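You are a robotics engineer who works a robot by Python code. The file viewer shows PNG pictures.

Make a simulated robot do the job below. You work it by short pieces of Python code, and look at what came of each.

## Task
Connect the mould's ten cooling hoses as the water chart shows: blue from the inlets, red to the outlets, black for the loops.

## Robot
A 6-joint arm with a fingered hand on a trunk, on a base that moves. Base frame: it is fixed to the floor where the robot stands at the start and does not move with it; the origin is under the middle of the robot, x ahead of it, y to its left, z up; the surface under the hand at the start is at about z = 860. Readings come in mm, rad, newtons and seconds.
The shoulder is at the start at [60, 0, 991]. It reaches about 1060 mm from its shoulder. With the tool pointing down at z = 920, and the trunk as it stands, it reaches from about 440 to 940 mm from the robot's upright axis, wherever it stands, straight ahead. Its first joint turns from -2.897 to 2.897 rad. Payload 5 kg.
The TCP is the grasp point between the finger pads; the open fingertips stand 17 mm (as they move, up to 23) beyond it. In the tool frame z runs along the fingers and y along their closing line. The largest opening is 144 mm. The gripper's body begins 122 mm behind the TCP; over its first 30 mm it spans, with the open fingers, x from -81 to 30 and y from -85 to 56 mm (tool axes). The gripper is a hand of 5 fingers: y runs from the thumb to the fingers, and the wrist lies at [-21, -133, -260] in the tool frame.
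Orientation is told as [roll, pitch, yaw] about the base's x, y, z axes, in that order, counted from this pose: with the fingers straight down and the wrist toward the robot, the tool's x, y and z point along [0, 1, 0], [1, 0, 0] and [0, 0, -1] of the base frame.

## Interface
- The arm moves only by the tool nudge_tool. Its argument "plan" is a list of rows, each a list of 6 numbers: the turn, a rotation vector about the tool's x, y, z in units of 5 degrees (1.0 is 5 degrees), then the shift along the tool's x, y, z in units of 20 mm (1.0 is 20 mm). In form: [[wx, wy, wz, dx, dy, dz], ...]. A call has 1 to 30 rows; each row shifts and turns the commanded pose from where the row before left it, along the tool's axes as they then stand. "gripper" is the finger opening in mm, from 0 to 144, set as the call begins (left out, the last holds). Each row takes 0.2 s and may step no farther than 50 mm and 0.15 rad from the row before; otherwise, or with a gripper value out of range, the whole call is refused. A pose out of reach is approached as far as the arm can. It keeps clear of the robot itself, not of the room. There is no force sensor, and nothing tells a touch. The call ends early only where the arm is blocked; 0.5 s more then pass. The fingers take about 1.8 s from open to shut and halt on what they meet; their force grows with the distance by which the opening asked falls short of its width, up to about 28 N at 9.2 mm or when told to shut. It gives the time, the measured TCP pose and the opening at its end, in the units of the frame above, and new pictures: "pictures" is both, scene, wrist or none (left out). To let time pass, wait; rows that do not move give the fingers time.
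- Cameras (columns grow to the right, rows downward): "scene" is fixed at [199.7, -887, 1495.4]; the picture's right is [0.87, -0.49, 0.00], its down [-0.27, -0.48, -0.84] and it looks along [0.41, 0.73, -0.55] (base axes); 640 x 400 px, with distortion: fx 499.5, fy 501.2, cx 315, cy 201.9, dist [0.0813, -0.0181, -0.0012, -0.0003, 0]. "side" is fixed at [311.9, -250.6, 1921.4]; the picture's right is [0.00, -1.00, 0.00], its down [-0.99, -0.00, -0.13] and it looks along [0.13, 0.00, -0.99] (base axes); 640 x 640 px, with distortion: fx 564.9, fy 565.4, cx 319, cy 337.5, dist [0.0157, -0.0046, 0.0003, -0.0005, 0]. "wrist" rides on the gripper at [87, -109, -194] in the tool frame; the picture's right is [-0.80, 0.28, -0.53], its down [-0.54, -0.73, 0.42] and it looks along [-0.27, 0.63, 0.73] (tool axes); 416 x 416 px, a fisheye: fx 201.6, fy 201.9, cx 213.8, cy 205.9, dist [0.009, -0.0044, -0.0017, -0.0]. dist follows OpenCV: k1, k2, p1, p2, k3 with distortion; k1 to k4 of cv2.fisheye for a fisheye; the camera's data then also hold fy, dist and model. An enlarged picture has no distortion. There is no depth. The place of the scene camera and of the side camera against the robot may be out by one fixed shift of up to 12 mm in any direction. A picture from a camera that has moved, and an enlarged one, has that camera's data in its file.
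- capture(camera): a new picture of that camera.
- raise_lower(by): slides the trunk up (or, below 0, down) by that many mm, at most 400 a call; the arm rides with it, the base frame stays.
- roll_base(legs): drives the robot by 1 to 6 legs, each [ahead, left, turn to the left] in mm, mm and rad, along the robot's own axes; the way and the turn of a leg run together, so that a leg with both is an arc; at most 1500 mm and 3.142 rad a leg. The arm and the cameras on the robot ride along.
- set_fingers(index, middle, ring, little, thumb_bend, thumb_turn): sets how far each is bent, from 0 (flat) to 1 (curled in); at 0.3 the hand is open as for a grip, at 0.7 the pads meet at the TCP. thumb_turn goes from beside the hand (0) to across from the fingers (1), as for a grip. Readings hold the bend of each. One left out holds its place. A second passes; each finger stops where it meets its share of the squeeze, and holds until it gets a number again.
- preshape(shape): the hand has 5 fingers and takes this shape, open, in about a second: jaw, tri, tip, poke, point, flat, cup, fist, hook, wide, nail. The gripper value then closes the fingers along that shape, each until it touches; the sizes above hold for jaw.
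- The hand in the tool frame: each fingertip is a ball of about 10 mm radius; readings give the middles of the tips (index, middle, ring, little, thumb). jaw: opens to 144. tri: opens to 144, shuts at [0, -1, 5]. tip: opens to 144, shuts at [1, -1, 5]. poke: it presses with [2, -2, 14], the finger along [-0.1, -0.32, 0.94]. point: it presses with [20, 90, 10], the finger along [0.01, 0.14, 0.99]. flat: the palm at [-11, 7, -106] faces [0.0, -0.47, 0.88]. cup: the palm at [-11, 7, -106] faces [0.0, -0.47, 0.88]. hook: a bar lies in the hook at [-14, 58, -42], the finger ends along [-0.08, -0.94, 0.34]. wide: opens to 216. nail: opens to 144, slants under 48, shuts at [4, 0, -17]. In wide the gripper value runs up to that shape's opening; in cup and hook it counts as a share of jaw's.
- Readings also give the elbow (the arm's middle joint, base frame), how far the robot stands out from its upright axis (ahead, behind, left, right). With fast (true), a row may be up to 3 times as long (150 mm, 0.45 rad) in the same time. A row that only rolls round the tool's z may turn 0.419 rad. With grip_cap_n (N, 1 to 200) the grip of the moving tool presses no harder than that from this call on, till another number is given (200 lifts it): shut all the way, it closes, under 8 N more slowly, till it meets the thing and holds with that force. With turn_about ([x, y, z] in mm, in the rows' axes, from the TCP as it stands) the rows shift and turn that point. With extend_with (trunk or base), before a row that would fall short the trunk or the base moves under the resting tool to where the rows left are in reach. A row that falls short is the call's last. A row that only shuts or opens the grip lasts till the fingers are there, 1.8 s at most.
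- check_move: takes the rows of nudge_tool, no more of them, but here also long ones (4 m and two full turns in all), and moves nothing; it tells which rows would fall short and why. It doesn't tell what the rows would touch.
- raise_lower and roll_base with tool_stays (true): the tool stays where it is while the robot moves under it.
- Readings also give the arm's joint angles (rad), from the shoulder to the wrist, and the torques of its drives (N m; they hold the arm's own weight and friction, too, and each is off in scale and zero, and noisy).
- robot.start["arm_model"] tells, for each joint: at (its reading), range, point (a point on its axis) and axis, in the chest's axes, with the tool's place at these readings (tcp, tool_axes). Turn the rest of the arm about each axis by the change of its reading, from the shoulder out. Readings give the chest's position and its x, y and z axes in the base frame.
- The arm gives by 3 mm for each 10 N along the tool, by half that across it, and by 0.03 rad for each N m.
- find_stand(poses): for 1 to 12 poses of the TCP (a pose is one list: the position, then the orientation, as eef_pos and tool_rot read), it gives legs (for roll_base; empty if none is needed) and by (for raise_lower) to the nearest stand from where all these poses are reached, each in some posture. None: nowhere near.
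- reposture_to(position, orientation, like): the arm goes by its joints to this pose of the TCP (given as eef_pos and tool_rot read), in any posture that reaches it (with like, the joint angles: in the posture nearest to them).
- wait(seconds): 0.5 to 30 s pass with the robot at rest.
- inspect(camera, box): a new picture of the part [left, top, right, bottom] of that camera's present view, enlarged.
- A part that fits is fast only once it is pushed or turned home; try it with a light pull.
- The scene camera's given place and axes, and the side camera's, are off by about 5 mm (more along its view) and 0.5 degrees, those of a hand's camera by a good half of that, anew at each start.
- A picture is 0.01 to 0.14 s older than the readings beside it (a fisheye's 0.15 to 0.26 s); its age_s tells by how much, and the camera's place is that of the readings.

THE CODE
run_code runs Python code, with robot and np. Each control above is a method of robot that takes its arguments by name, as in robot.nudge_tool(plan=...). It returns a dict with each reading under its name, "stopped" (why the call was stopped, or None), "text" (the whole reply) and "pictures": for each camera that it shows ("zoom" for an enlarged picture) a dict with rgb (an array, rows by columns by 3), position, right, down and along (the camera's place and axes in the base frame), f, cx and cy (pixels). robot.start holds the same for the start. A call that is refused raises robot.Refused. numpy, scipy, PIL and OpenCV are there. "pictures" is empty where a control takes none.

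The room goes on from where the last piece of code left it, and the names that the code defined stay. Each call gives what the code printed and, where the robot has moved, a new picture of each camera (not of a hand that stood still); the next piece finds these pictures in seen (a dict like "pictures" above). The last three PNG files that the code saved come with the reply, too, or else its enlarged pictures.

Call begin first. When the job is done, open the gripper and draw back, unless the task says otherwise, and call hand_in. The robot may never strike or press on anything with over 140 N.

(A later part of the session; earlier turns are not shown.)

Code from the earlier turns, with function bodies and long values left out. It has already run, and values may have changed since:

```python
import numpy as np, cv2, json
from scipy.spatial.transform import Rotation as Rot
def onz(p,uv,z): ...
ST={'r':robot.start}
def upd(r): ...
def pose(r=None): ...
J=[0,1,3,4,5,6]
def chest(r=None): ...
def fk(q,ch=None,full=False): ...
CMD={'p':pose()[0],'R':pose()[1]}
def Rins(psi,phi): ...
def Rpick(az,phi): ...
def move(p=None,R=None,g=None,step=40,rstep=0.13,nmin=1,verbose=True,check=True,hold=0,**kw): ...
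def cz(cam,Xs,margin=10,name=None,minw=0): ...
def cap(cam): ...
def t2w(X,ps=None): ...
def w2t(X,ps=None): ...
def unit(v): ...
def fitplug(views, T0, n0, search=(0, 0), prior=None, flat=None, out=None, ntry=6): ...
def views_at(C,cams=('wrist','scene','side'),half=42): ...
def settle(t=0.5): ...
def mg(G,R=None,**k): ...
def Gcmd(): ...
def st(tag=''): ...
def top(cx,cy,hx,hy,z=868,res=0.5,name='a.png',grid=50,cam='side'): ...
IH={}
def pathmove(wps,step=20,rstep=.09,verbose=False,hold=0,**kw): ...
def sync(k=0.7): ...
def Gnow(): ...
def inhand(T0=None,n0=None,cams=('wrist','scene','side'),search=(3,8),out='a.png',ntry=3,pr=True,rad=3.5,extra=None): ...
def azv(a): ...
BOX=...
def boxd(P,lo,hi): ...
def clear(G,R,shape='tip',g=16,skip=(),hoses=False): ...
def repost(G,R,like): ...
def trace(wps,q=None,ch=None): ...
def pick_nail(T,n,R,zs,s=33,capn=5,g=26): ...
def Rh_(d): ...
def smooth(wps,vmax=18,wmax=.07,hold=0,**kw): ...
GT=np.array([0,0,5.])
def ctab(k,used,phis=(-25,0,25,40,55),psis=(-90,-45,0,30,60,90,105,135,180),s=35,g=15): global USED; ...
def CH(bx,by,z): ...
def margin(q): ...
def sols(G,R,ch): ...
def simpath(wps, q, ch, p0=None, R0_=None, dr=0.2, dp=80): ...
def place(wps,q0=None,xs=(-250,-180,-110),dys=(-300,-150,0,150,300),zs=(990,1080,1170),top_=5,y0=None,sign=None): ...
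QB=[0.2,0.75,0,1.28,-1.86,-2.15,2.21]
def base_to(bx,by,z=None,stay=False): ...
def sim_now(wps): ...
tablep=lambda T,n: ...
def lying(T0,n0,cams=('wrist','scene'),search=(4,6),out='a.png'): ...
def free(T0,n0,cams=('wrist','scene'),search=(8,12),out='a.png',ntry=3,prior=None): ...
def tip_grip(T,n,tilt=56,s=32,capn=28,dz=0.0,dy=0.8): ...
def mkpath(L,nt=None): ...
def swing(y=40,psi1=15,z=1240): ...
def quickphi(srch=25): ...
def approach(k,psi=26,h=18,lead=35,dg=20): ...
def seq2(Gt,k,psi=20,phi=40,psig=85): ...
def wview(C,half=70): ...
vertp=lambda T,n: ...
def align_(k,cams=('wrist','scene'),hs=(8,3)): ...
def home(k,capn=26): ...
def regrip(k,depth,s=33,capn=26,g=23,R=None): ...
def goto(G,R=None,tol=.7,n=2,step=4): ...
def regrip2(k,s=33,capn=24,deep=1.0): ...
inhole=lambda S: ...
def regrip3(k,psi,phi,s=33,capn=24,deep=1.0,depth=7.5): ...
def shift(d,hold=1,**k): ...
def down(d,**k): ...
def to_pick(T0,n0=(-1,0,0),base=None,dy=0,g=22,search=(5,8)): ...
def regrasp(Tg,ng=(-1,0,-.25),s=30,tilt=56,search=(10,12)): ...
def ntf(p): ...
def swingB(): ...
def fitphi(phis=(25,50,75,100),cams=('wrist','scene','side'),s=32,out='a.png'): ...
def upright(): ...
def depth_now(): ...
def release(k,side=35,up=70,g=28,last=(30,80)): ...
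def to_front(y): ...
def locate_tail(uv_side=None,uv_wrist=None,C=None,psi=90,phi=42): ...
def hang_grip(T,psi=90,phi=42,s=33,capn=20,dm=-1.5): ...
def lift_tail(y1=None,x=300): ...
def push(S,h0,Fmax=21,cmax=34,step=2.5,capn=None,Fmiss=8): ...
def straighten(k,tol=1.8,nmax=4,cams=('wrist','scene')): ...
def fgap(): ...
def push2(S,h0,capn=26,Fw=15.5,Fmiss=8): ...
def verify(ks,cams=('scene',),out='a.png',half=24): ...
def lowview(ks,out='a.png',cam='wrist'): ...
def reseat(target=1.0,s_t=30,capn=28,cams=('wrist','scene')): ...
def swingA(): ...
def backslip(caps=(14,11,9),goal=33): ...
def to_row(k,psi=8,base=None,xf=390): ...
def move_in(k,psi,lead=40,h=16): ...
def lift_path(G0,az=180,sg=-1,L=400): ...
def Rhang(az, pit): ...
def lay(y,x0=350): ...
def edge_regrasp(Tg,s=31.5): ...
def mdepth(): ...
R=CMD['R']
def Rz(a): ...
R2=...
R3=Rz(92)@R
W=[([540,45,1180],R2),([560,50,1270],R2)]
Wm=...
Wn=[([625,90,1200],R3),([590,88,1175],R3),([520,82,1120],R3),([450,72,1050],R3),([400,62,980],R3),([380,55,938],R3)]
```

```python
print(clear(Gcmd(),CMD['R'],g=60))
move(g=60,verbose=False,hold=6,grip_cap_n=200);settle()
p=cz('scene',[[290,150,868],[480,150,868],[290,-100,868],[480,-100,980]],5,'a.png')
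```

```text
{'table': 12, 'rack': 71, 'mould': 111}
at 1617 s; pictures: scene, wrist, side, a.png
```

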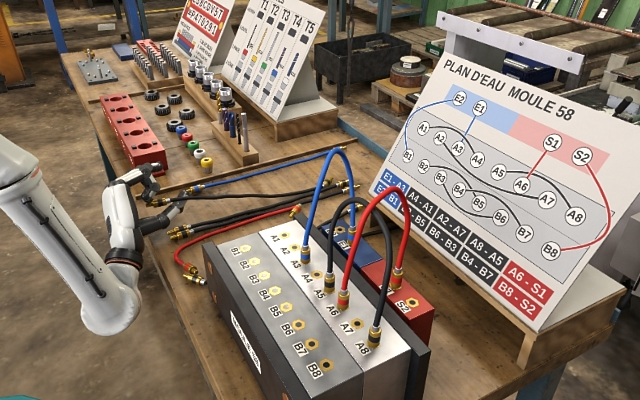

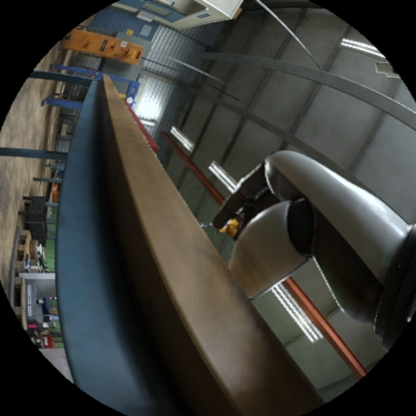

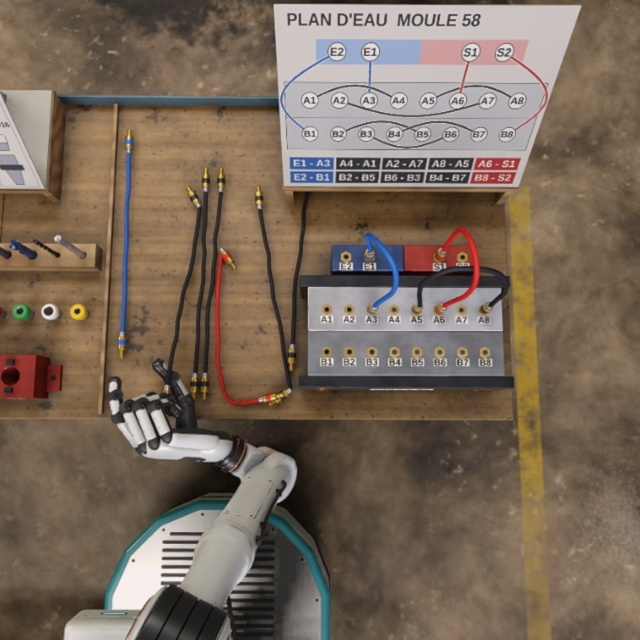

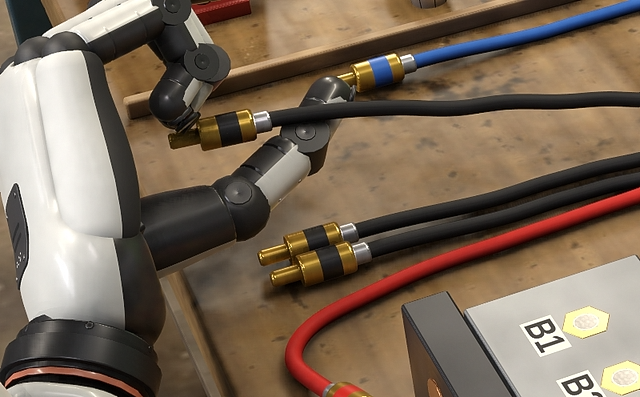

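```python
G=Gcmd();print(clear(G,CMD['R'],g=100),CMD['R'][:,1])
move(g=100,verbose=False,hold=5,grip_cap_n=200);smooth([(G+[-25,0,3],None),(G+[-85,0,3],None)],vmax=8);settle()
p=cz('scene',[[270,150,868],[480,150,868],[270,-100,868],[480,-100,980]],5,'a.png')
```

```text
{'table': 12, 'rack': 57, 'mould': 111} [-0.41  0.7   0.59]
at 1623 s; pictures: scene, wrist, side, a.png
```

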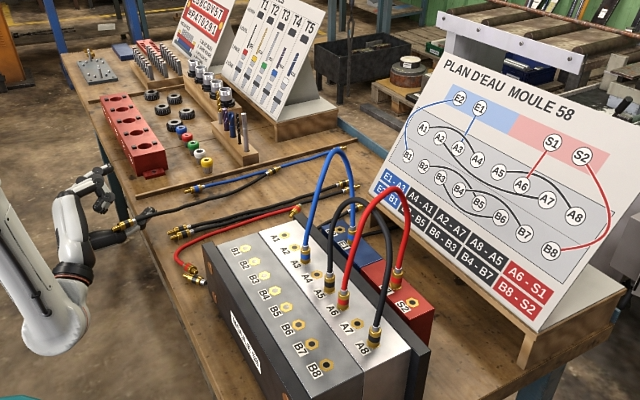

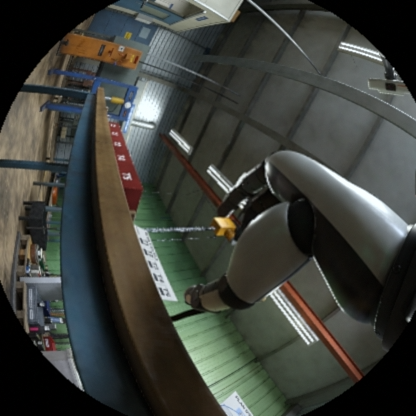

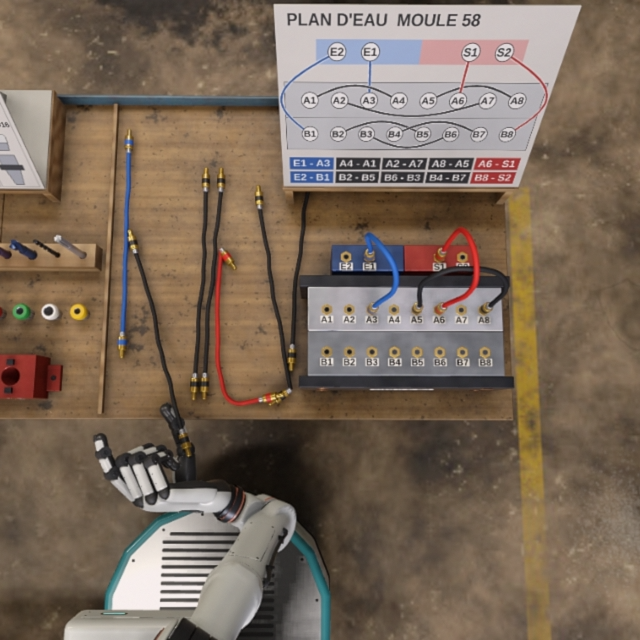

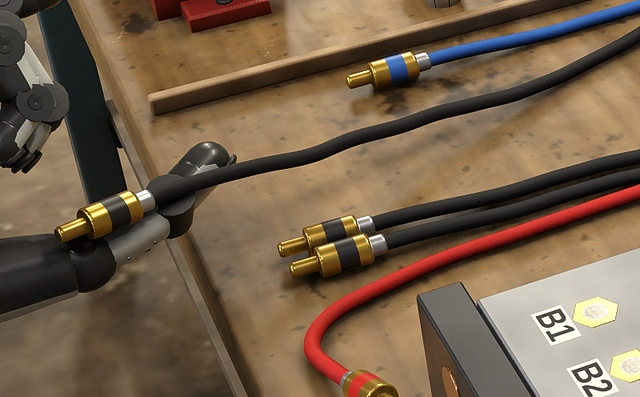

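```python
R=CMD['R'];G=Gcmd();piv=t2w(np.array(ST['r']['fingertips'][4]));print(piv)
W=[]
for a in (-22,-45):
    dR=Rot.from_rotvec([np.radians(a),0,0]).as_matrix();W.append((piv+dR@(G-piv)+[0,5,-3],dR@R))
print([clear(*w,g=100) for w in W])
if sim_now(W): smooth(W,vmax=10,wmax=.05);settle()
p=cz('scene',[[220,150,868],[480,150,868],[220,-100,830],[480,-100,980]],5,'a.png')
```

```text
[319.71   9.94 903.2 ]
[{'table': 30, 'rack': 39, 'mould': 193}, {'table': 30, 'rack': 34, 'mould': 201}]
sim margin 0.14 s6 1.59 [ 0.48  0.22  2.43 -1.21 -1.59 -0.5 ]
at 1628 s; pictures: scene, wrist, side, a.png
```

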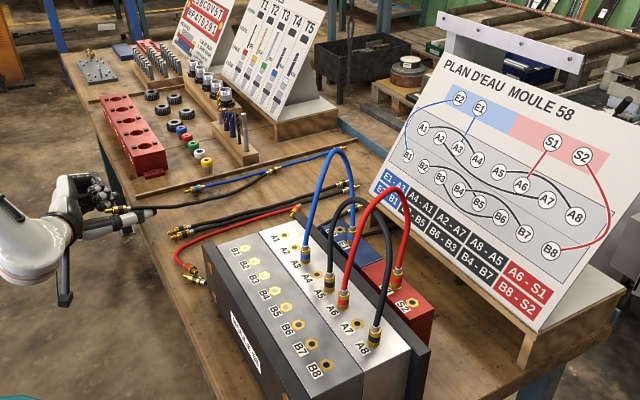

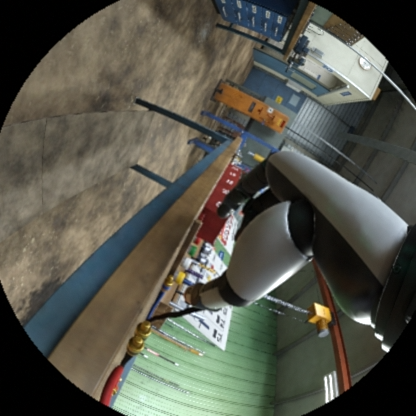

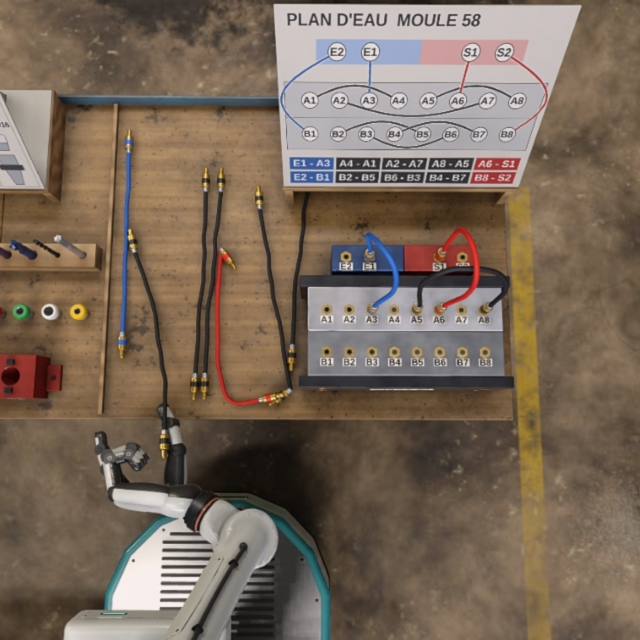

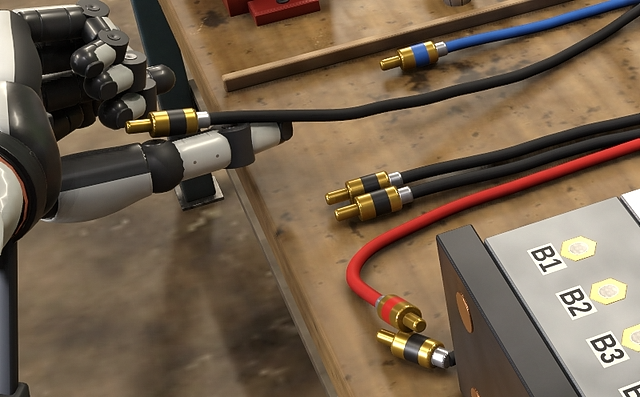

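```python
R=CMD['R'];G=Gcmd();piv=t2w(np.array(ST['r']['fingertips'][4]));print(piv)
W=[]
for a,b,sh in ((-12,15,[0,0,-8]),(-28,32,[0,-6,-18])):
    dR=Rot.from_rotvec([0,np.radians(b),0]).as_matrix()@Rot.from_rotvec([np.radians(a),0,0]).as_matrix();W.append((piv+dR@(G-piv)+sh,dR@R))
print([clear(*w,g=100) for w in W],W[-1][0])
if sim_now(W): smooth(W,vmax=10,wmax=.05);settle()
p=cz('scene',[[220,150,868],[480,150,868],[220,-100,830],[480,-100,980]],5,'a.png')
```

```text
[321.18  17.25 899.18]
[{'table': 21, 'rack': 41, 'mould': 192}, {'table': 10, 'rack': 63, 'mould': 183}] [283.05  59.01 869.56]
sim margin 0.18 s6 1.32 [ 0.24  0.13  2.1  -2.   -1.36  0.38]
at 1634 s; pictures: scene, wrist, side, a.png
```

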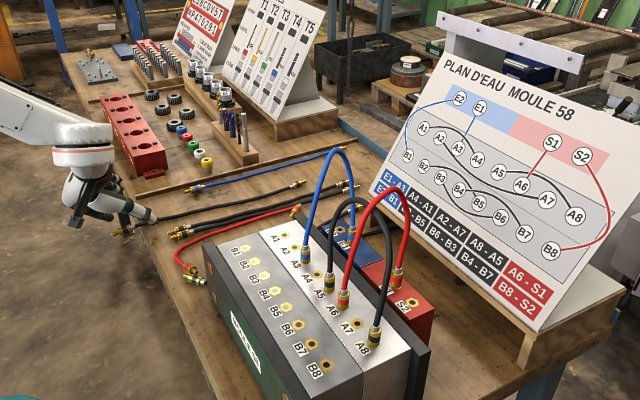

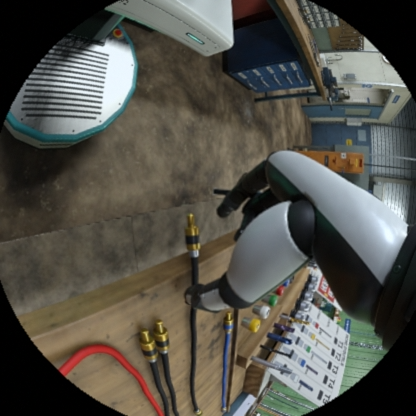

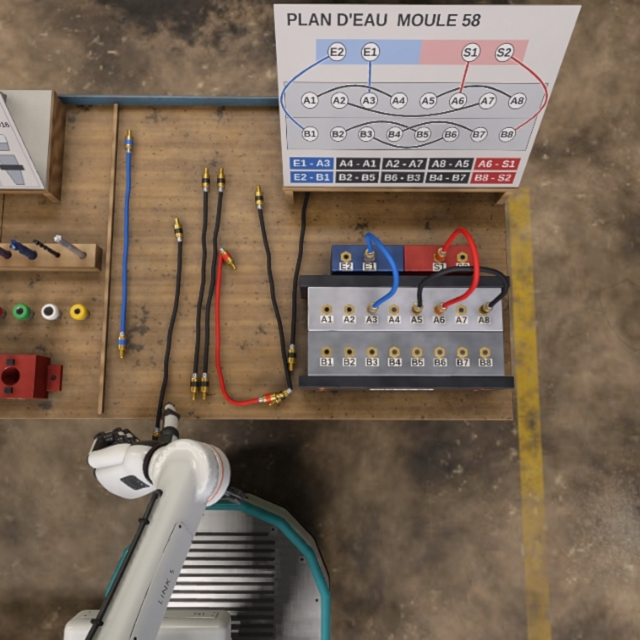

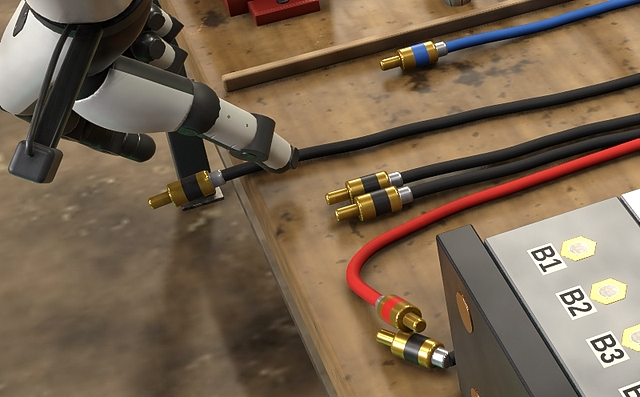

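```python
smooth([(Gcmd()+[0,-10,110],None)],vmax=20);move(g=28,verbose=False,hold=3)
ARCH={'arches':([455,-580,971],[625,-320,1175])}
def armclear(q,ch):
    pp,RR,pts,axs=fk(q,ch,True);wr=pp+RR@np.array([-21,-133,-260.]);P=[]
    for a,b in ((pts[2],pts[3]),(pts[3],pts[4]),(pts[4],pts[5]),(pts[5],wr)):
        P+=[a+(b-a)*t for t in np.linspace(0,1,5)]
    P=np.array(P);o={k:(boxd(P,*v)-62).min() for k,v in {**BOX,**ARCH}.items()};k=min(o,key=o.get);return k,round(float(o[k]))
def swingC(y,nt):
    return mkpath([([285,y,930],98,0,76),([300,y,1000],118,-2,76),([320,y+5,1070],130,-10,76),([350,y+10,1135],122,-32,76),([400,y+10,1200],98,-65,72),([460,y,1245],62,-110,58),([520,-40,1255],28,-160,35),([530,-160,1230],24,178,20)],nt)
W=[([265,38,856],Rpick(180,56))]+swingC(38,ntf(42))
print([list(clear(*w).items())[0] for w in W])
r=place(W,QB,xs=(-255,-200),dys=(-450,-350,-250,-150,-50,50),zs=(1000,1090,1175),y0=0)
q,mm,s6,Q=simpath(W[1:],r[0][6],CH(*r[0][1:4]))
for q_ in Q: print(np.round(q_[J],2),armclear(q_,CH(*r[0][1:4])))
```

```text
[('table', 6), ('table', 57), ('rack', 100), ('mould', 100), ('mould', 113), ('mould', 167), ('rack', 263), ('rack', 257), ('mould', 247)]
  0.57 base(-200,-450,1090) m0.57 s6 0.72 [-0.56  0.96  1.21 -1.81 -1.48  2.33] [-0.74  0.36  1.41  2.11 -1.14 -2.1 ]
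  0.54 base(-200,-450,1175) m0.54 s6 0.90 [-0.56  1.11  1.16 -1.8  -1.4   2.21] [-0.74  0.41  1.55  1.96 -1.11 -1.88]
  0.54 base(-255,-350,1090) m0.54 s6 0.59 [-0.39  0.97  1.19 -1.82 -1.62  2.3 ] [-0.54  0.32  1.47  2.01 -0.91 -2.2 ]
  0.53 base(-255,-350,1175) m0.53 s6 0.79 [-0.39  1.12  1.14 -1.84 -1.53  2.18] [-0.54  0.37  1.61  1.81 -0.89 -1.94]
  0.48 base(-200,-450,1000) m0.48 s6 0.54 [-0.56  0.83  1.2  -1.79 -1.59  2.48] [-0.74  0.37  1.19  2.26 -1.22 -2.32]
[-0.51  0.91  1.15 -1.67 -1.64  2.34] ('arches', 117)
[-0.43  0.9   1.15 -1.31 -1.87  2.17] ('arches', 71)
[-0.38  0.87  1.2  -0.98 -2.01  2.03] ('arches', 40)
[-0.36  0.66  1.53 -0.76 -1.82  1.65] ('arches', 23)
[-0.43  0.35  1.88 -0.49 -1.36  1.05] ('arches', 96)
[-0.75  0.18  1.9   0.52 -0.78 -0.35] ('arches', 251)
[-0.88  0.44  1.35  1.86 -1.16 -1.71] ('rack', 318)
[-0.74  0.36  1.41  2.11 -1.14 -2.1 ] ('arches', 249)
at 1639 s; pictures: scene, wrist, side
```

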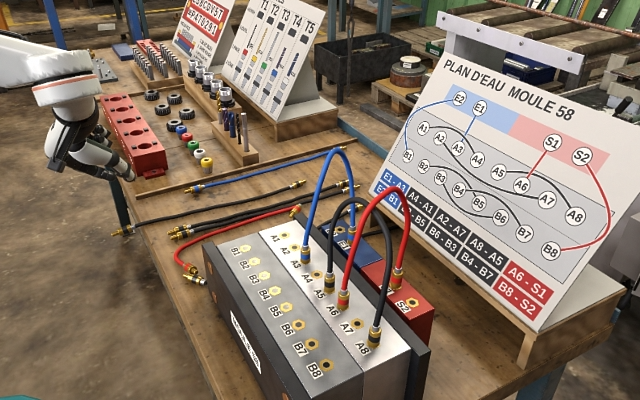

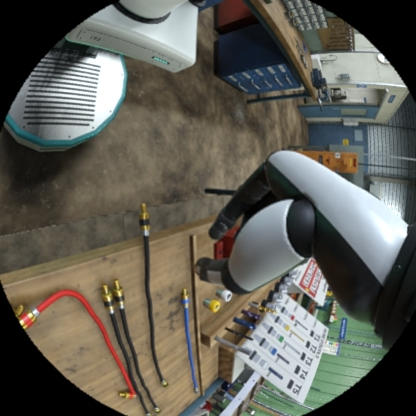

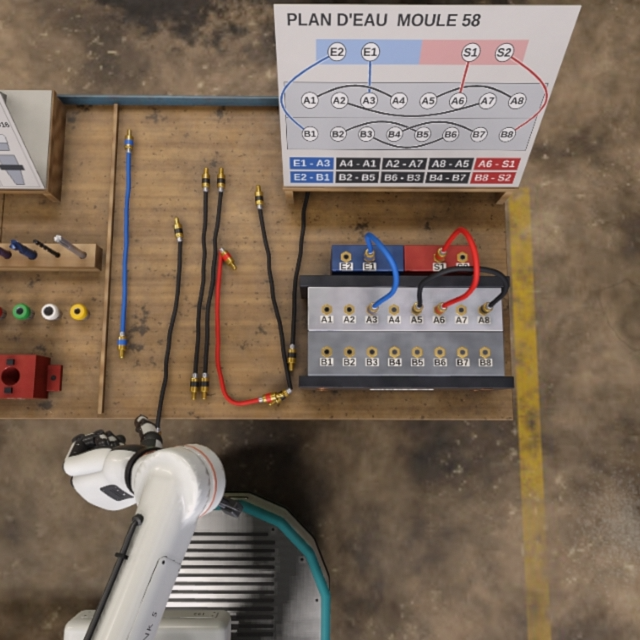

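```python
W=[([300,40,1010],Rpick(180,90))];assert sim_now(W);smooth(W,vmax=30,wmax=.1)
base_to(-248,-280,1160,True)
def regrasp(Tg,ng=(-1,0,-.25),s=31.5,tilt=56,search=(10,12),az=180):
    Tg=np.array(Tg,float);smooth([(Tg-55*azv(az)+[0,0,65],Rpick(az,62))],vmax=30,wmax=.12,gripper=28,grip_cap_n=200);settle();sync()
    T,n=free(Tg,ng,search=search,out='b.png')
    if min(IH['sc'])<.35 or T[0]>252: print('not gripping');return T,n,False
    az=np.degrees(np.arctan2(n[1],n[0]));R=Rpick(az+3,tilt);G=T-s*n+R[:,1]*1.2+[0,0,-0.3]
    print('clear',clear(G,R,'tip',28));E=[]
    for dz in (25,12,5,0):
        mg(G+[0,0,dz],R,verbose=False,step=12,hold=1);E.append(G+[0,0,dz]-Gnow())
    e=np.mean(E[1:],0);print('err',np.round(E,1).tolist());shift(e*.8)
    settle();T,n=inhand(T,n,search=(2,5),ntry=2,cams=('wrist','scene'));d,m,s_=mdepth();print('open depth %.1f s %.1f'%(d,s_))
    move(g=0,verbose=False,hold=2,grip_cap_n=6);move(g=0,verbose=False,hold=2,grip_cap_n=26);settle()
    T,n=inhand(search=(2,8),ntry=2,cams=('wrist','scene'));d,m,s_=mdepth();print('depth %.1f s %.1f gap %.1f'%(d,s_,fgap()));return T,n,True
T,n,ok=regrasp([240,40,851],(-1,.1,-.22),search=(12,12));st()
```

```text
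sim margin 0.43 s6 1.65 [ 0.21  0.21  1.61 -1.95 -1.81  1.82]
base [-247.5, -281.2, 0.001] None [-0.353, 0.405, 0.0, 1.749, -2.059, -1.059, 1.724]
chest [-245.7, -280.3, 1156.9] G [ 300.82   37.65 1009.5 ] q [-0.35  0.41  1.75 -2.06 -1.06  1.72]
plug [242.26  43.7  852.98] [-0.98  0.1  -0.18] droop 11 ([0.54, 0.55], [0.0, 0.1])
clear {'table': 8, 'rack': 57, 'mould': 104}
err [[-1.7, 1.7, 0.4], [-0.1, 2.2, 1.3], [-0.9, 0.1, 0.1], [-0.9, 0.5, 0.5]]
tip [242.58  41.45 854.22] n [-0.98  0.11 -0.19] ([0.56, 0.39], [0.2, 0.6]) | tool T [23.1  -1.92 24.19] n [0.71 0.06 0.7 ] phi 45.1 s 30.3 off [ 1.78 -2.53 -1.57] w 28.9
open depth 2.3 s 29.5
tip [243.58  45.8  855.46] n [-0.98  0.06 -0.17] ([0.47, 0.36], [0.2, 0.6]) | tool T [23.15  2.48 22.73] n [0.72 0.01 0.69] phi 46.1 s 28.6 off [ 1.26  1.68 -1.35] w 13.5
depth 2.8 s 28.5 gap 30.4
 G [271.92  42.28 858.57] cmd [272.58  42.38 858.95] w 13.5 f [ 2.2 15.5  5.5] [  0.3 -14.7   3. ] tq [  1.61 -31.5  -13.09   1.86  -0.57  -0.51]
at 1663 s; pictures: scene, wrist, side, b.png, a.png
```

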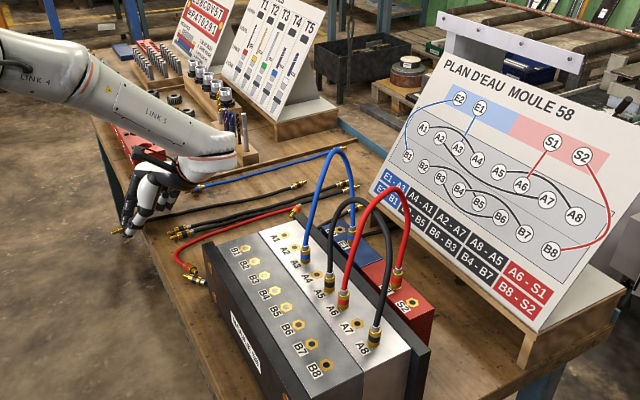

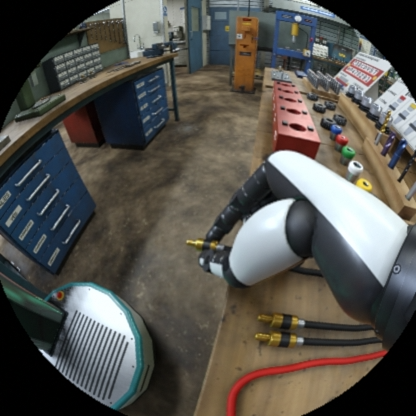

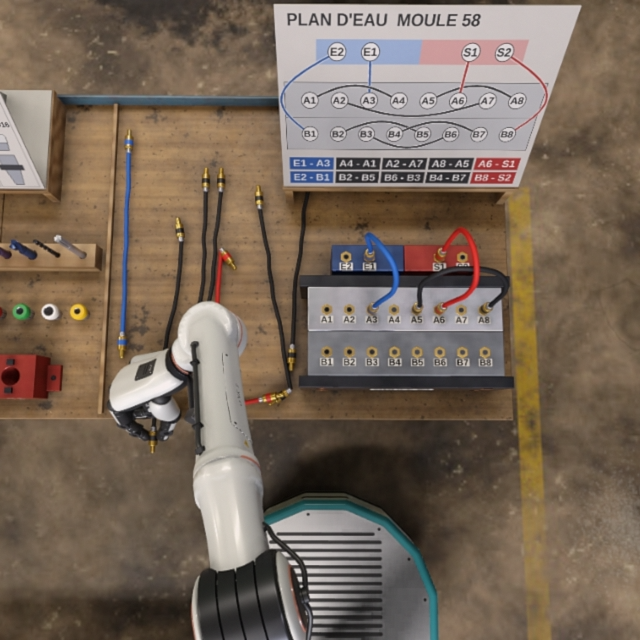

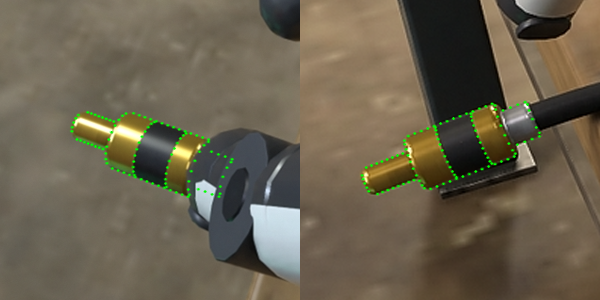

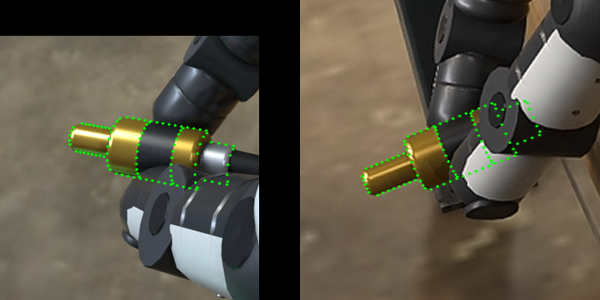

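```python
reseat(0.9,31.5,capn=26,cams=('wrist','scene','side'));print(mdepth());st()
p=cz('scene',[Gnow()+[a,0,c_] for a in(-40,30) for c_ in(-25,25)],0,'b.png')
```

```text
shift [ 2.58 -0.17  2.42] w 9.7 9.7 gap 29.767263898450597
tip [244.05  41.85 855.69] n [-0.98  0.03 -0.19] ([0.43, 0.34, 0.44], [0.4, 1.1, 0.5]) | tool T [23.64 -1.8  26.9 ] n [ 0.71 -0.02  0.7 ] phi 45.4 s 32.0 off [ 0.32 -0.99 -0.36] w 9.7
depth 0.5558627359478718
(np.float64(0.5558627359478718), array([ 0.7 ,  0.  , -0.71]), np.float64(31.782346832655843))
 G [275.62  42.01 861.19] cmd [275.16  42.21 861.38] w 9.7 f [ 1.1 14.8  5.6] [ -0.1 -14.9   4. ] tq [  1.41 -30.92 -13.1    1.89  -0.5   -0.55]
at 1669 s; pictures: scene, wrist, side, a.png, b.png
```

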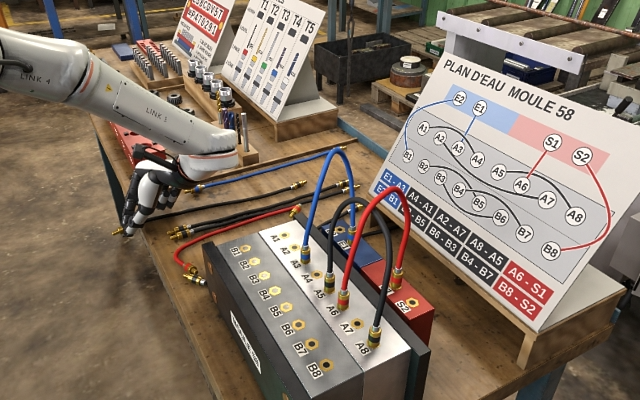

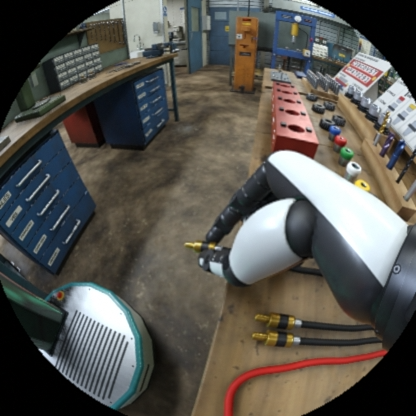

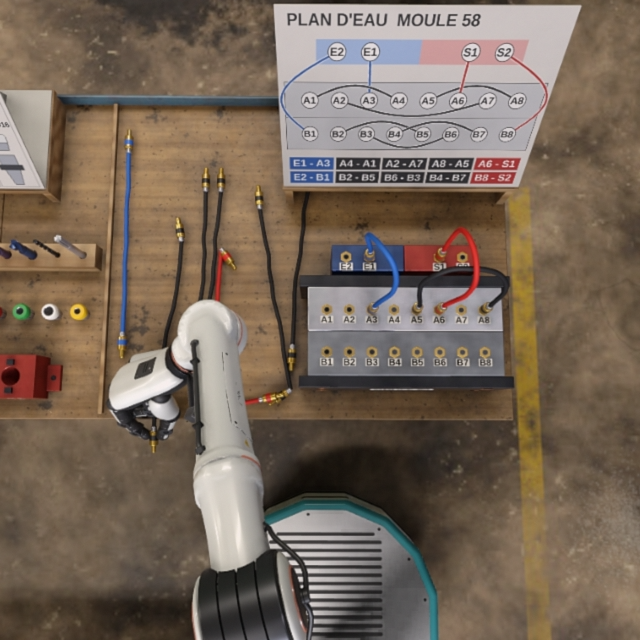

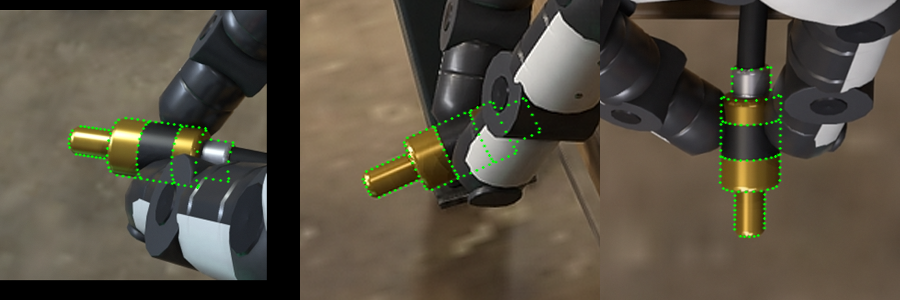

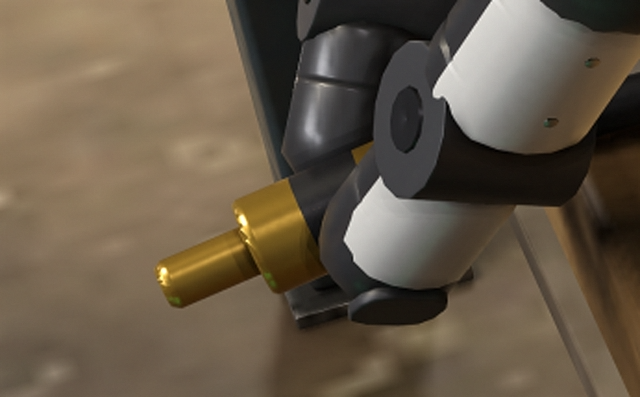

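```python
def phi_w(out=None,srch=10):
    pm,Rm=pose();g=t2w(np.array([0.6,-.8,5.]));T0=t2w(IH['T']);n0=Rm@IH['n'];V=views_at(T0-22*n0,('wrist',),half=38)
    pri=lambda T,n:0.02*np.sum(((T-g)-((T-g)@n)*n)**2)
    T,n,sc=fitplug(V,T0,n0,search=(2,srch),ntry=2,prior=pri,out=out);nt=n@Rm;Tt=w2t(T);s=(T-g)@n
    ph=np.degrees(np.arctan2(nt[0],nt[2]));f=ST['r']['fingertips'];print('phi %.1f ny %.2f s %.1f'%(ph,nt[1],s),'off',np.round(((T-g)-s*n)@Rm,1),sc,'gap %.1f skew %.1f'%(fgap(),f[0][0]-f[4][0]))
    if sc[0]>.3: IH['T'],IH['n']=Tt,nt
    return ph,sc[0]
ph0,_=phi_w();nt0=ntf(ph0);WC=swingC(Gcmd()[1],nt0);assert sim_now(WC)
for seg in (WC[:2],WC[2:4],WC[4:6]):
    smooth(seg,vmax=14,wmax=.05);settle();ph,sc=phi_w('a.png')
    if abs(ph-ph0)>12 or sc<.3 or fgap()<25: print('stop');break
```

```text
phi 44.4 ny -0.01 s 31.6 off [-0.  0.  0.] [0.45] gap 29.8 skew 1.2
sim margin 0.43 s6 0.77 [-0.45  0.26  1.73  1.71 -0.82 -1.94]
phi 38.6 ny 0.21 s 29.1 off [-0.2 -0.2  0.2] [0.13] gap 22.1 skew -0.4
stop
at 1673 s; pictures: scene, wrist, side, a.png
```

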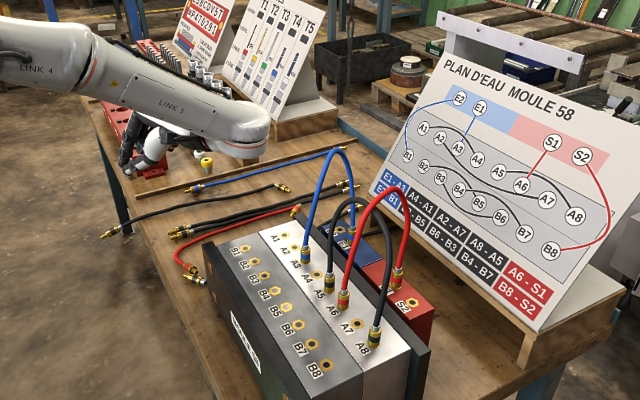

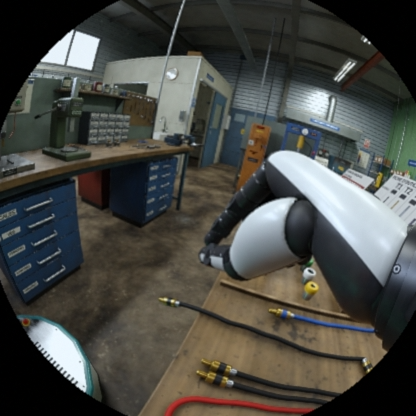

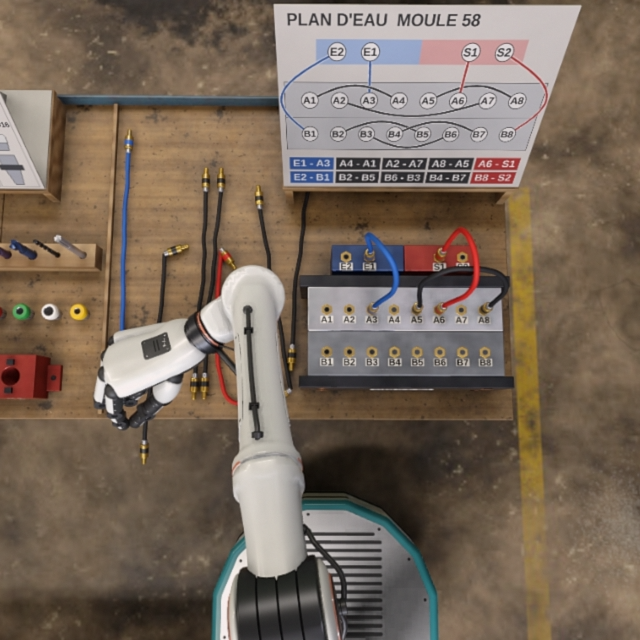

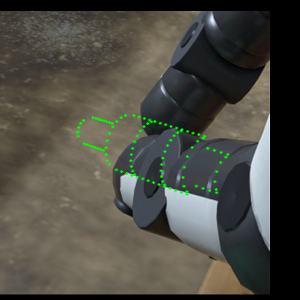

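```python
move(g=28,verbose=False,hold=2,grip_cap_n=200)
W=[([265,48,925],Rpick(180,85))];assert sim_now(W);smooth(W,vmax=25,wmax=.1);settle();sync()
T,n=free([217,56,838],[-1,.1,-.42],cams=('wrist','scene'),search=(12,12),ntry=4)
def tug2(T,n,tip,az1=180,s=25):
    az=np.degrees(np.arctan2(n[1],n[0]));R=Rpick(az,90);G=T-s*n+R[:,1]*.7+[0,0,-.5]
    pathmove([(G+[0,0,25],R),(G,None)],step=12,gripper=28,hold=1);move(g=0,verbose=False,hold=2,grip_cap_n=8)
    dR=Rz((az1-az+180)%360-180);n1=dR@n;T1=np.array([tip[0],tip[1],T[2] if len(tip)<3 else tip[2]]);smooth([(T1+dR@(G-T),dR@R)],vmax=8,wmax=.04)
    print('tug gap',fgap());move(g=30,verbose=False,hold=3,grip_cap_n=200);mg(Gcmd()+[10,0,70],verbose=False,step=20);settle();return T1,n1
if min(IH['sc'])>.35:
    T1,n1=tug2(T,n,[212,8]);T,n=free(T1,n1,search=(10,10),out='b.png')
```

```text
sim margin 0.75 s6 0.98 [-0.38  0.52  1.81 -1.98 -0.98  1.61]
plug [222.72  63.04 837.31] [-0.93  0.08 -0.36] droop 21 ([0.55, 0.55], [0.2, 0.7])
tug gap 32.68348206663421
plug [223.45  19.82 856.4 ] [-0.98  0.18  0.03] droop -1 ([0.1, 0.07], [0.0, 0.0])
at 1689 s; pictures: scene, wrist, side, a.png, b.png
```

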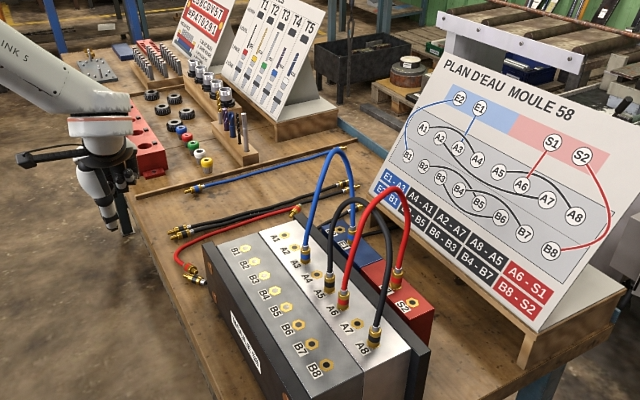

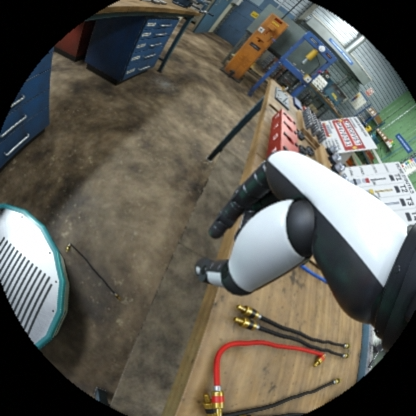

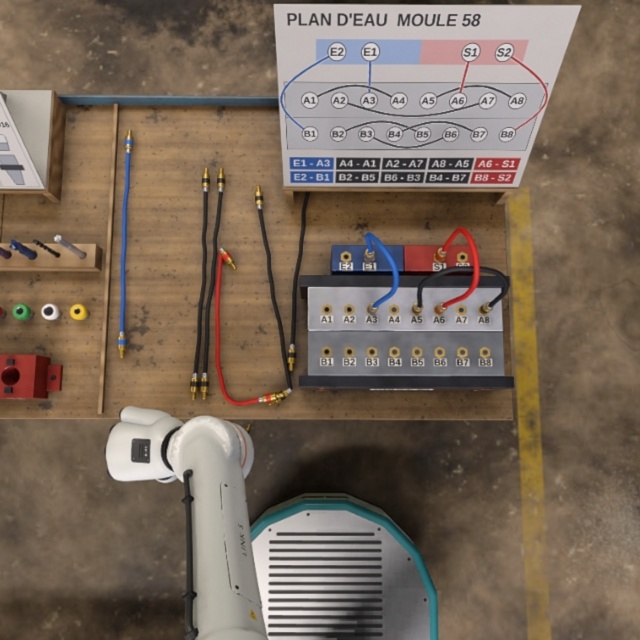

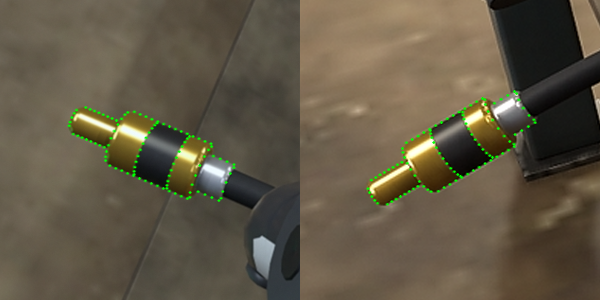

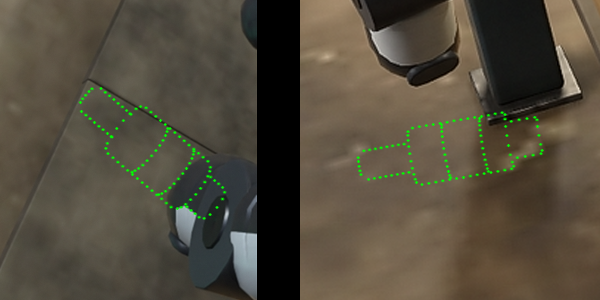

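```python
pw=cap('wrist');print(onz(pw,[70,247],8),onz(pw,[116,295],8))
W=[([330,-60,1100],Rins(70,10)),([260,-480,1250],Rins(35,10))];assert sim_now(W);smooth(W,vmax=40,wmax=.1);settle()
top(130,0,260,260,z=7,res=0.7,name='a.png')
```

```text
[-87.86  70.39   8.  ] [245.93 -14.38   8.  ]
sim margin 0.22 s6 0.85 [ 0.67 -0.11  1.78 -2.12 -1.4   2.05]
at 1694 s; pictures: scene, wrist, side, a.png
```

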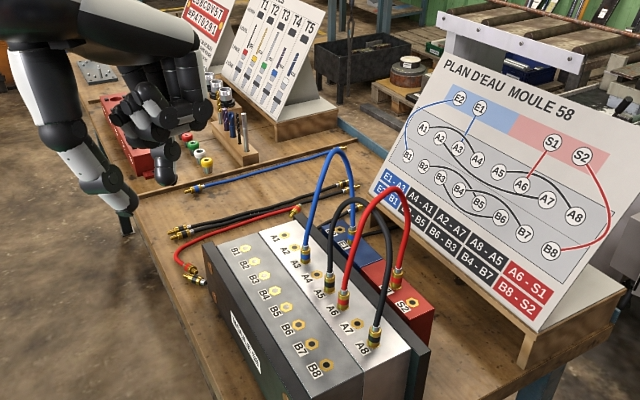

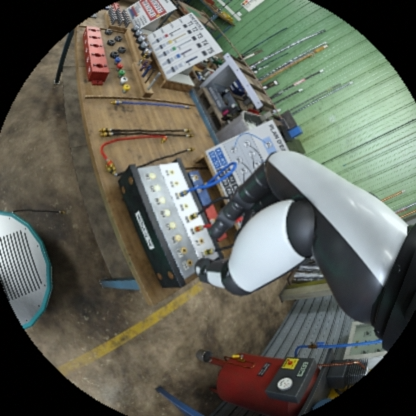

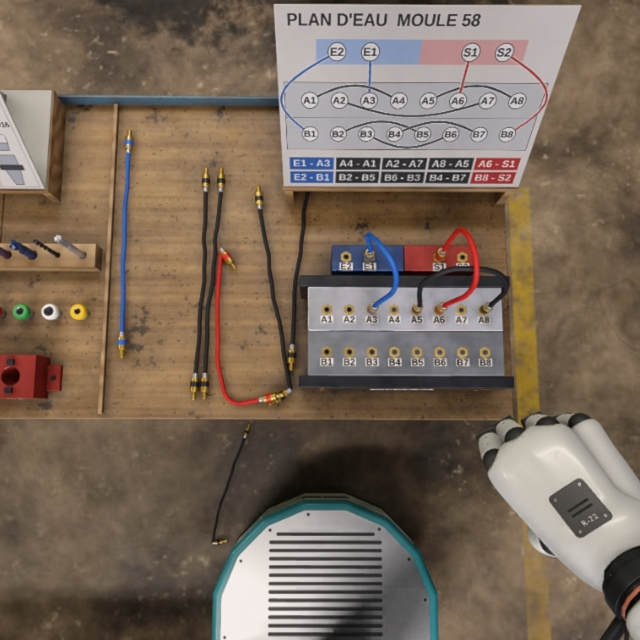

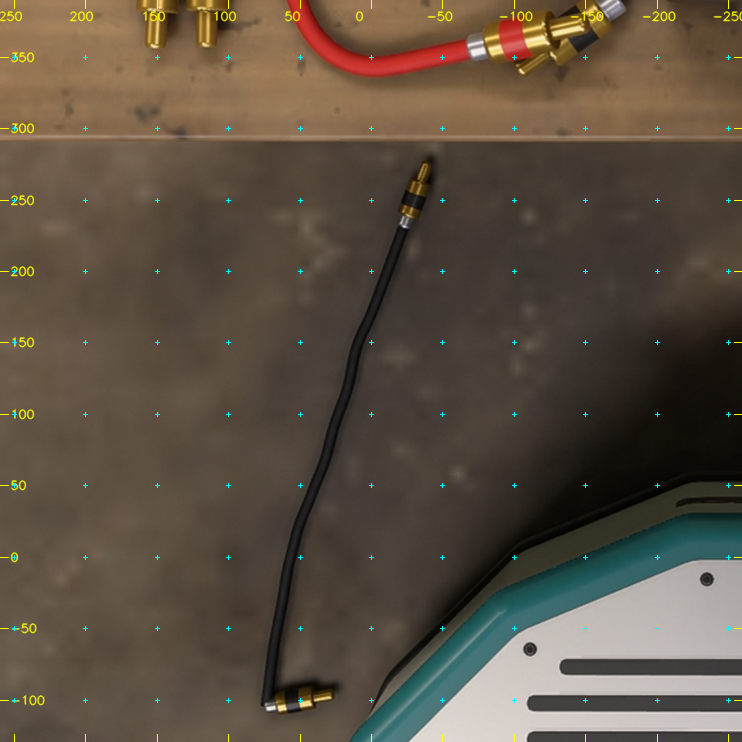

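```python
GT[:]=[4,0,-17]
az=-20;Gf=np.array([226,-21,10.])
W=[(Gf+[0,0,160],Rhang(az,0)),(Gf,Rhang(az,0)),(Gf+[-5,2,40],Rhang(az,15)),(Gf+[-15,5,100],Rhang(az+8,33)),(Gf+[-35,20,180],Rhang(az+22,52)),(Gf+[-70,45,280],Rhang(az+40,68)),(Gf+[-100,70,380],Rhang(az+55,80)),(Gf+[-110,90,480],Rhang(az+62,86))]
r=place(W,[-.7,1.0,0,1.8,-.5,-.6,0],xs=(-255,),dys=(-300,-380,-460,-540),zs=(600,680,760),y0=0)
ch=CH(*r[0][1:4]);q,mm,s6,Q=simpath(W[1:],r[0][6],ch)
for q_ in Q: print(np.round(q_[J],2),armclear(q_,ch))
GT[:]=[0,0,5]
```

```text
0.40 base(-255,-540,680) m0.40 s6 0.35 [-0.77  1.21  1.49 -0.97 -0.36  0.76] [-1.01  0.73  2.14  0.04 -1.5  -0.99]
  0.37 base(-255,-540,600) m0.37 s6 0.35 [-0.77  1.02  1.61 -1.18 -0.32  0.96] [-1.01  0.51  2.2  -0.05 -1.32 -0.99]
  0.24 base(-255,-460,680) m0.24 s6 0.50 [-0.65  1.15  1.68 -0.83 -0.48  0.55] [-0.88  0.67  2.32 -0.   -1.66 -0.96]
  0.22 base(-255,-460,760) m0.22 s6 0.46 [-0.65  1.36  1.51 -0.75 -0.5   0.48] [-0.88  0.93  2.21  0.07 -1.82 -0.95]
  0.22 base(-255,-380,760) m0.22 s6 0.59 [-0.51  1.32  1.66 -0.73 -0.61  0.37] [-0.71  0.92  2.35 -0.02 -1.97 -0.96]
[-0.77  1.66  1.05 -0.94 -0.36  0.73] ('table', 260)
[-0.89  1.5   1.3   0.09 -0.41 -0.31] ('table', 251)
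[-1.    1.37  1.52  0.53 -0.68 -0.77] ('table', 261)
[-1.08  1.24  1.73  0.59 -1.05 -0.91] ('table', 278)
[-1.08  1.09  1.94  0.44 -1.37 -0.95] ('table', 277)
[-1.03  0.94  2.07  0.22 -1.55 -0.98] ('table', 262)
[-1.01  0.73  2.14  0.04 -1.5  -0.99] ('table', 256)
at 1694 s; pictures: none, as the robot has not moved
```

```python
W1=[([270,-250,1200],Rins(70,10))];assert sim_now(W1);smooth(W1,vmax=40,wmax=.1)
base_to(-250,-520,1175,False)
W1=[([200,-250,1100],Rins(100,5)),([150,-40,900],Rins(105,0)),([150,-20,700],Rins(90,0)),([170,-20,650],Rins(70,0))]
q,mm,s6,Q=simpath(W1,ST['r']['joint angles'],chest(),*pose());print(mm,s6,[list(clear(*w).items())[0] for w in W1])
for q_ in Q: print(np.round(q_[J],2),armclear(q_,chest()))
if mm>.1 and s6>.2:
    smooth(W1,vmax=40,wmax=.1)
    for by in(-248,-248): r_=upd(robot.raise_lower(by=by));print(r_['stopped'],r_['chest position'])
    settle();upd(robot.preshape(shape='nail'));GT[:]=[4,0,-17];settle();CMD['p'],CMD['R']=pose();move(g=26,verbose=False,hold=3,grip_cap_n=200)
    smooth([([200,-15,80],Rhang(-20,0))],vmax=25);settle();sync();st()
    V=views_at(np.array([255,-30,8.]),('wrist',),half=50)
    T,n,sc=fitplug(V,[277,-38,8],azv(-19),search=(9,8),ntry=4,prior=lambda T,n:0.1*(T[2]-24*n[2]-8)**2+5*n[2]**2,out='a.png');print(T,n,sc)
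```

```text
sim margin 0.23 s6 1.40 [ 0.21 -0.15  1.93 -2.07 -1.4   1.84]
base [-252.4, -517.8, -0.005] None [0.213, -0.159, 0.0, 1.936, -2.073, -1.396, 1.845]
chest [-249.4, -516.1, 1173.5] G [ 264.5  -484.89 1218.2 ] q [ 0.21 -0.16  1.94 -2.08 -1.4   1.84]
0.25035644711547655 0.4408510925507367 [('mould', 189), ('table', 136), ('table', 74), ('table', 58)]
[-0.32  0.04  2.02 -2.06 -1.21  1.64] ('arches', 210)
[-0.73  0.59  1.83 -1.91 -0.79  1.43] ('mould', 177)
[-0.79  1.01  1.74 -1.23 -0.52  0.8 ] ('table', 80)
[-0.83  1.11  1.73 -0.56 -0.44  0.42] ('table', 83)
None [-248.3, -515.1, 925.5]
None [-249.5, -515.5, 679.6]
 G [200.52 -15.21  78.71] cmd [200.35 -14.88  79.1 ] w 25.8 f [  4.4  22.7 -15.5] [  3.3 -23.4 -18.5] tq [  1.62 -30.98  -9.66   0.2   -1.68  -0.42]
[278.57 -32.26   7.88] [ 0.94 -0.35 -0.  ] [0.14]
at 1722 s; pictures: scene, wrist, side, a.png
```

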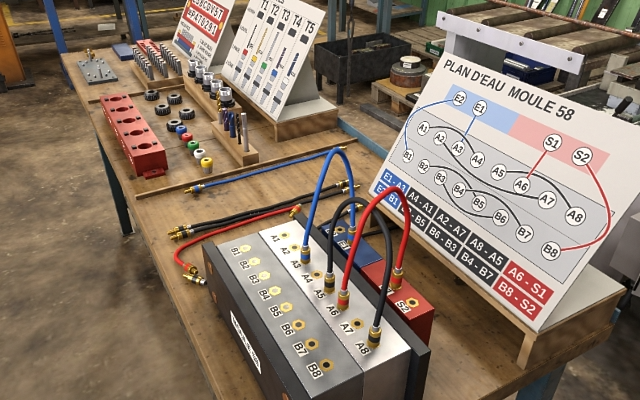

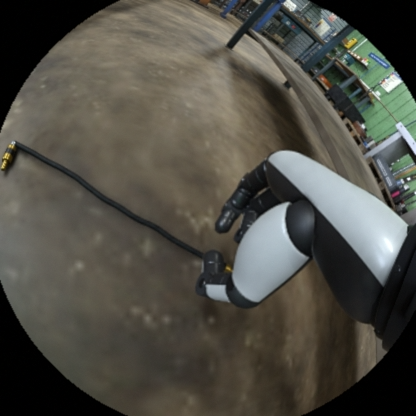

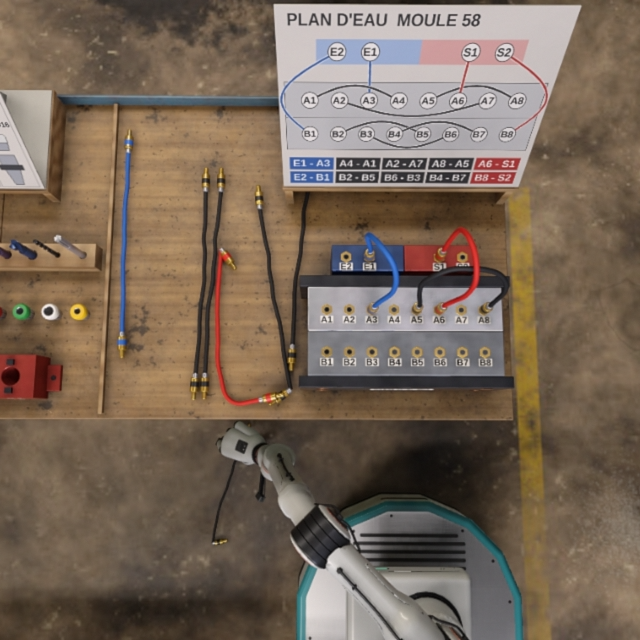

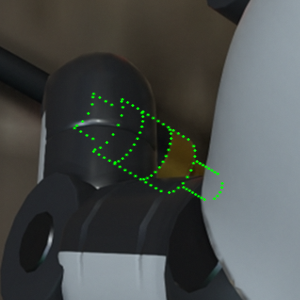

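```python
smooth([([268,-42,75],Rhang(-20,0))],vmax=20);settle()
V=views_at(np.array([255,-30,8.]),('wrist',),half=50)
T,n,sc=fitplug(V,[277,-36,8],azv(-19),search=(9,8),ntry=4,prior=lambda T,n:0.1*(T[2]-24*n[2]-8)**2+5*n[2]**2,out='a.png');print(T,n,sc)
n=unit([n[0],n[1],0]);az=np.degrees(np.arctan2(n[1],n[0]))
if sc[0]>.35:
    pick_nail(T,n,Rhang(az,0),0,s=53,capn=10,g=22);mg(Gcmd()+[0,0,15],verbose=False,step=4,hold=1);settle();st();print(fgap())
    p=cz('wrist',[Gnow()+[a,b,c_] for a in(-45,50) for b in(-25,25) for c_ in(-25,10)],2,'b.png')
```

```text
[278.33 -32.05   7.99] [ 0.94 -0.35  0.  ] [0.48]
down 10 [230.6  -12.8   11.69] [-1.06 -0.67  5.05]
closed w 4.1 lifted w 3.0
 G [229.09 -14.81  34.83] cmd [228.87 -12.99  35.  ] w 3.0 f [  4.4  10.1 -16.1] [  4.3 -13.9 -17.2] tq [  2.18 -31.35 -10.82   0.2   -1.66  -0.32]
24.02540322242272
at 1734 s; pictures: scene, wrist, side, a.png, b.png
```

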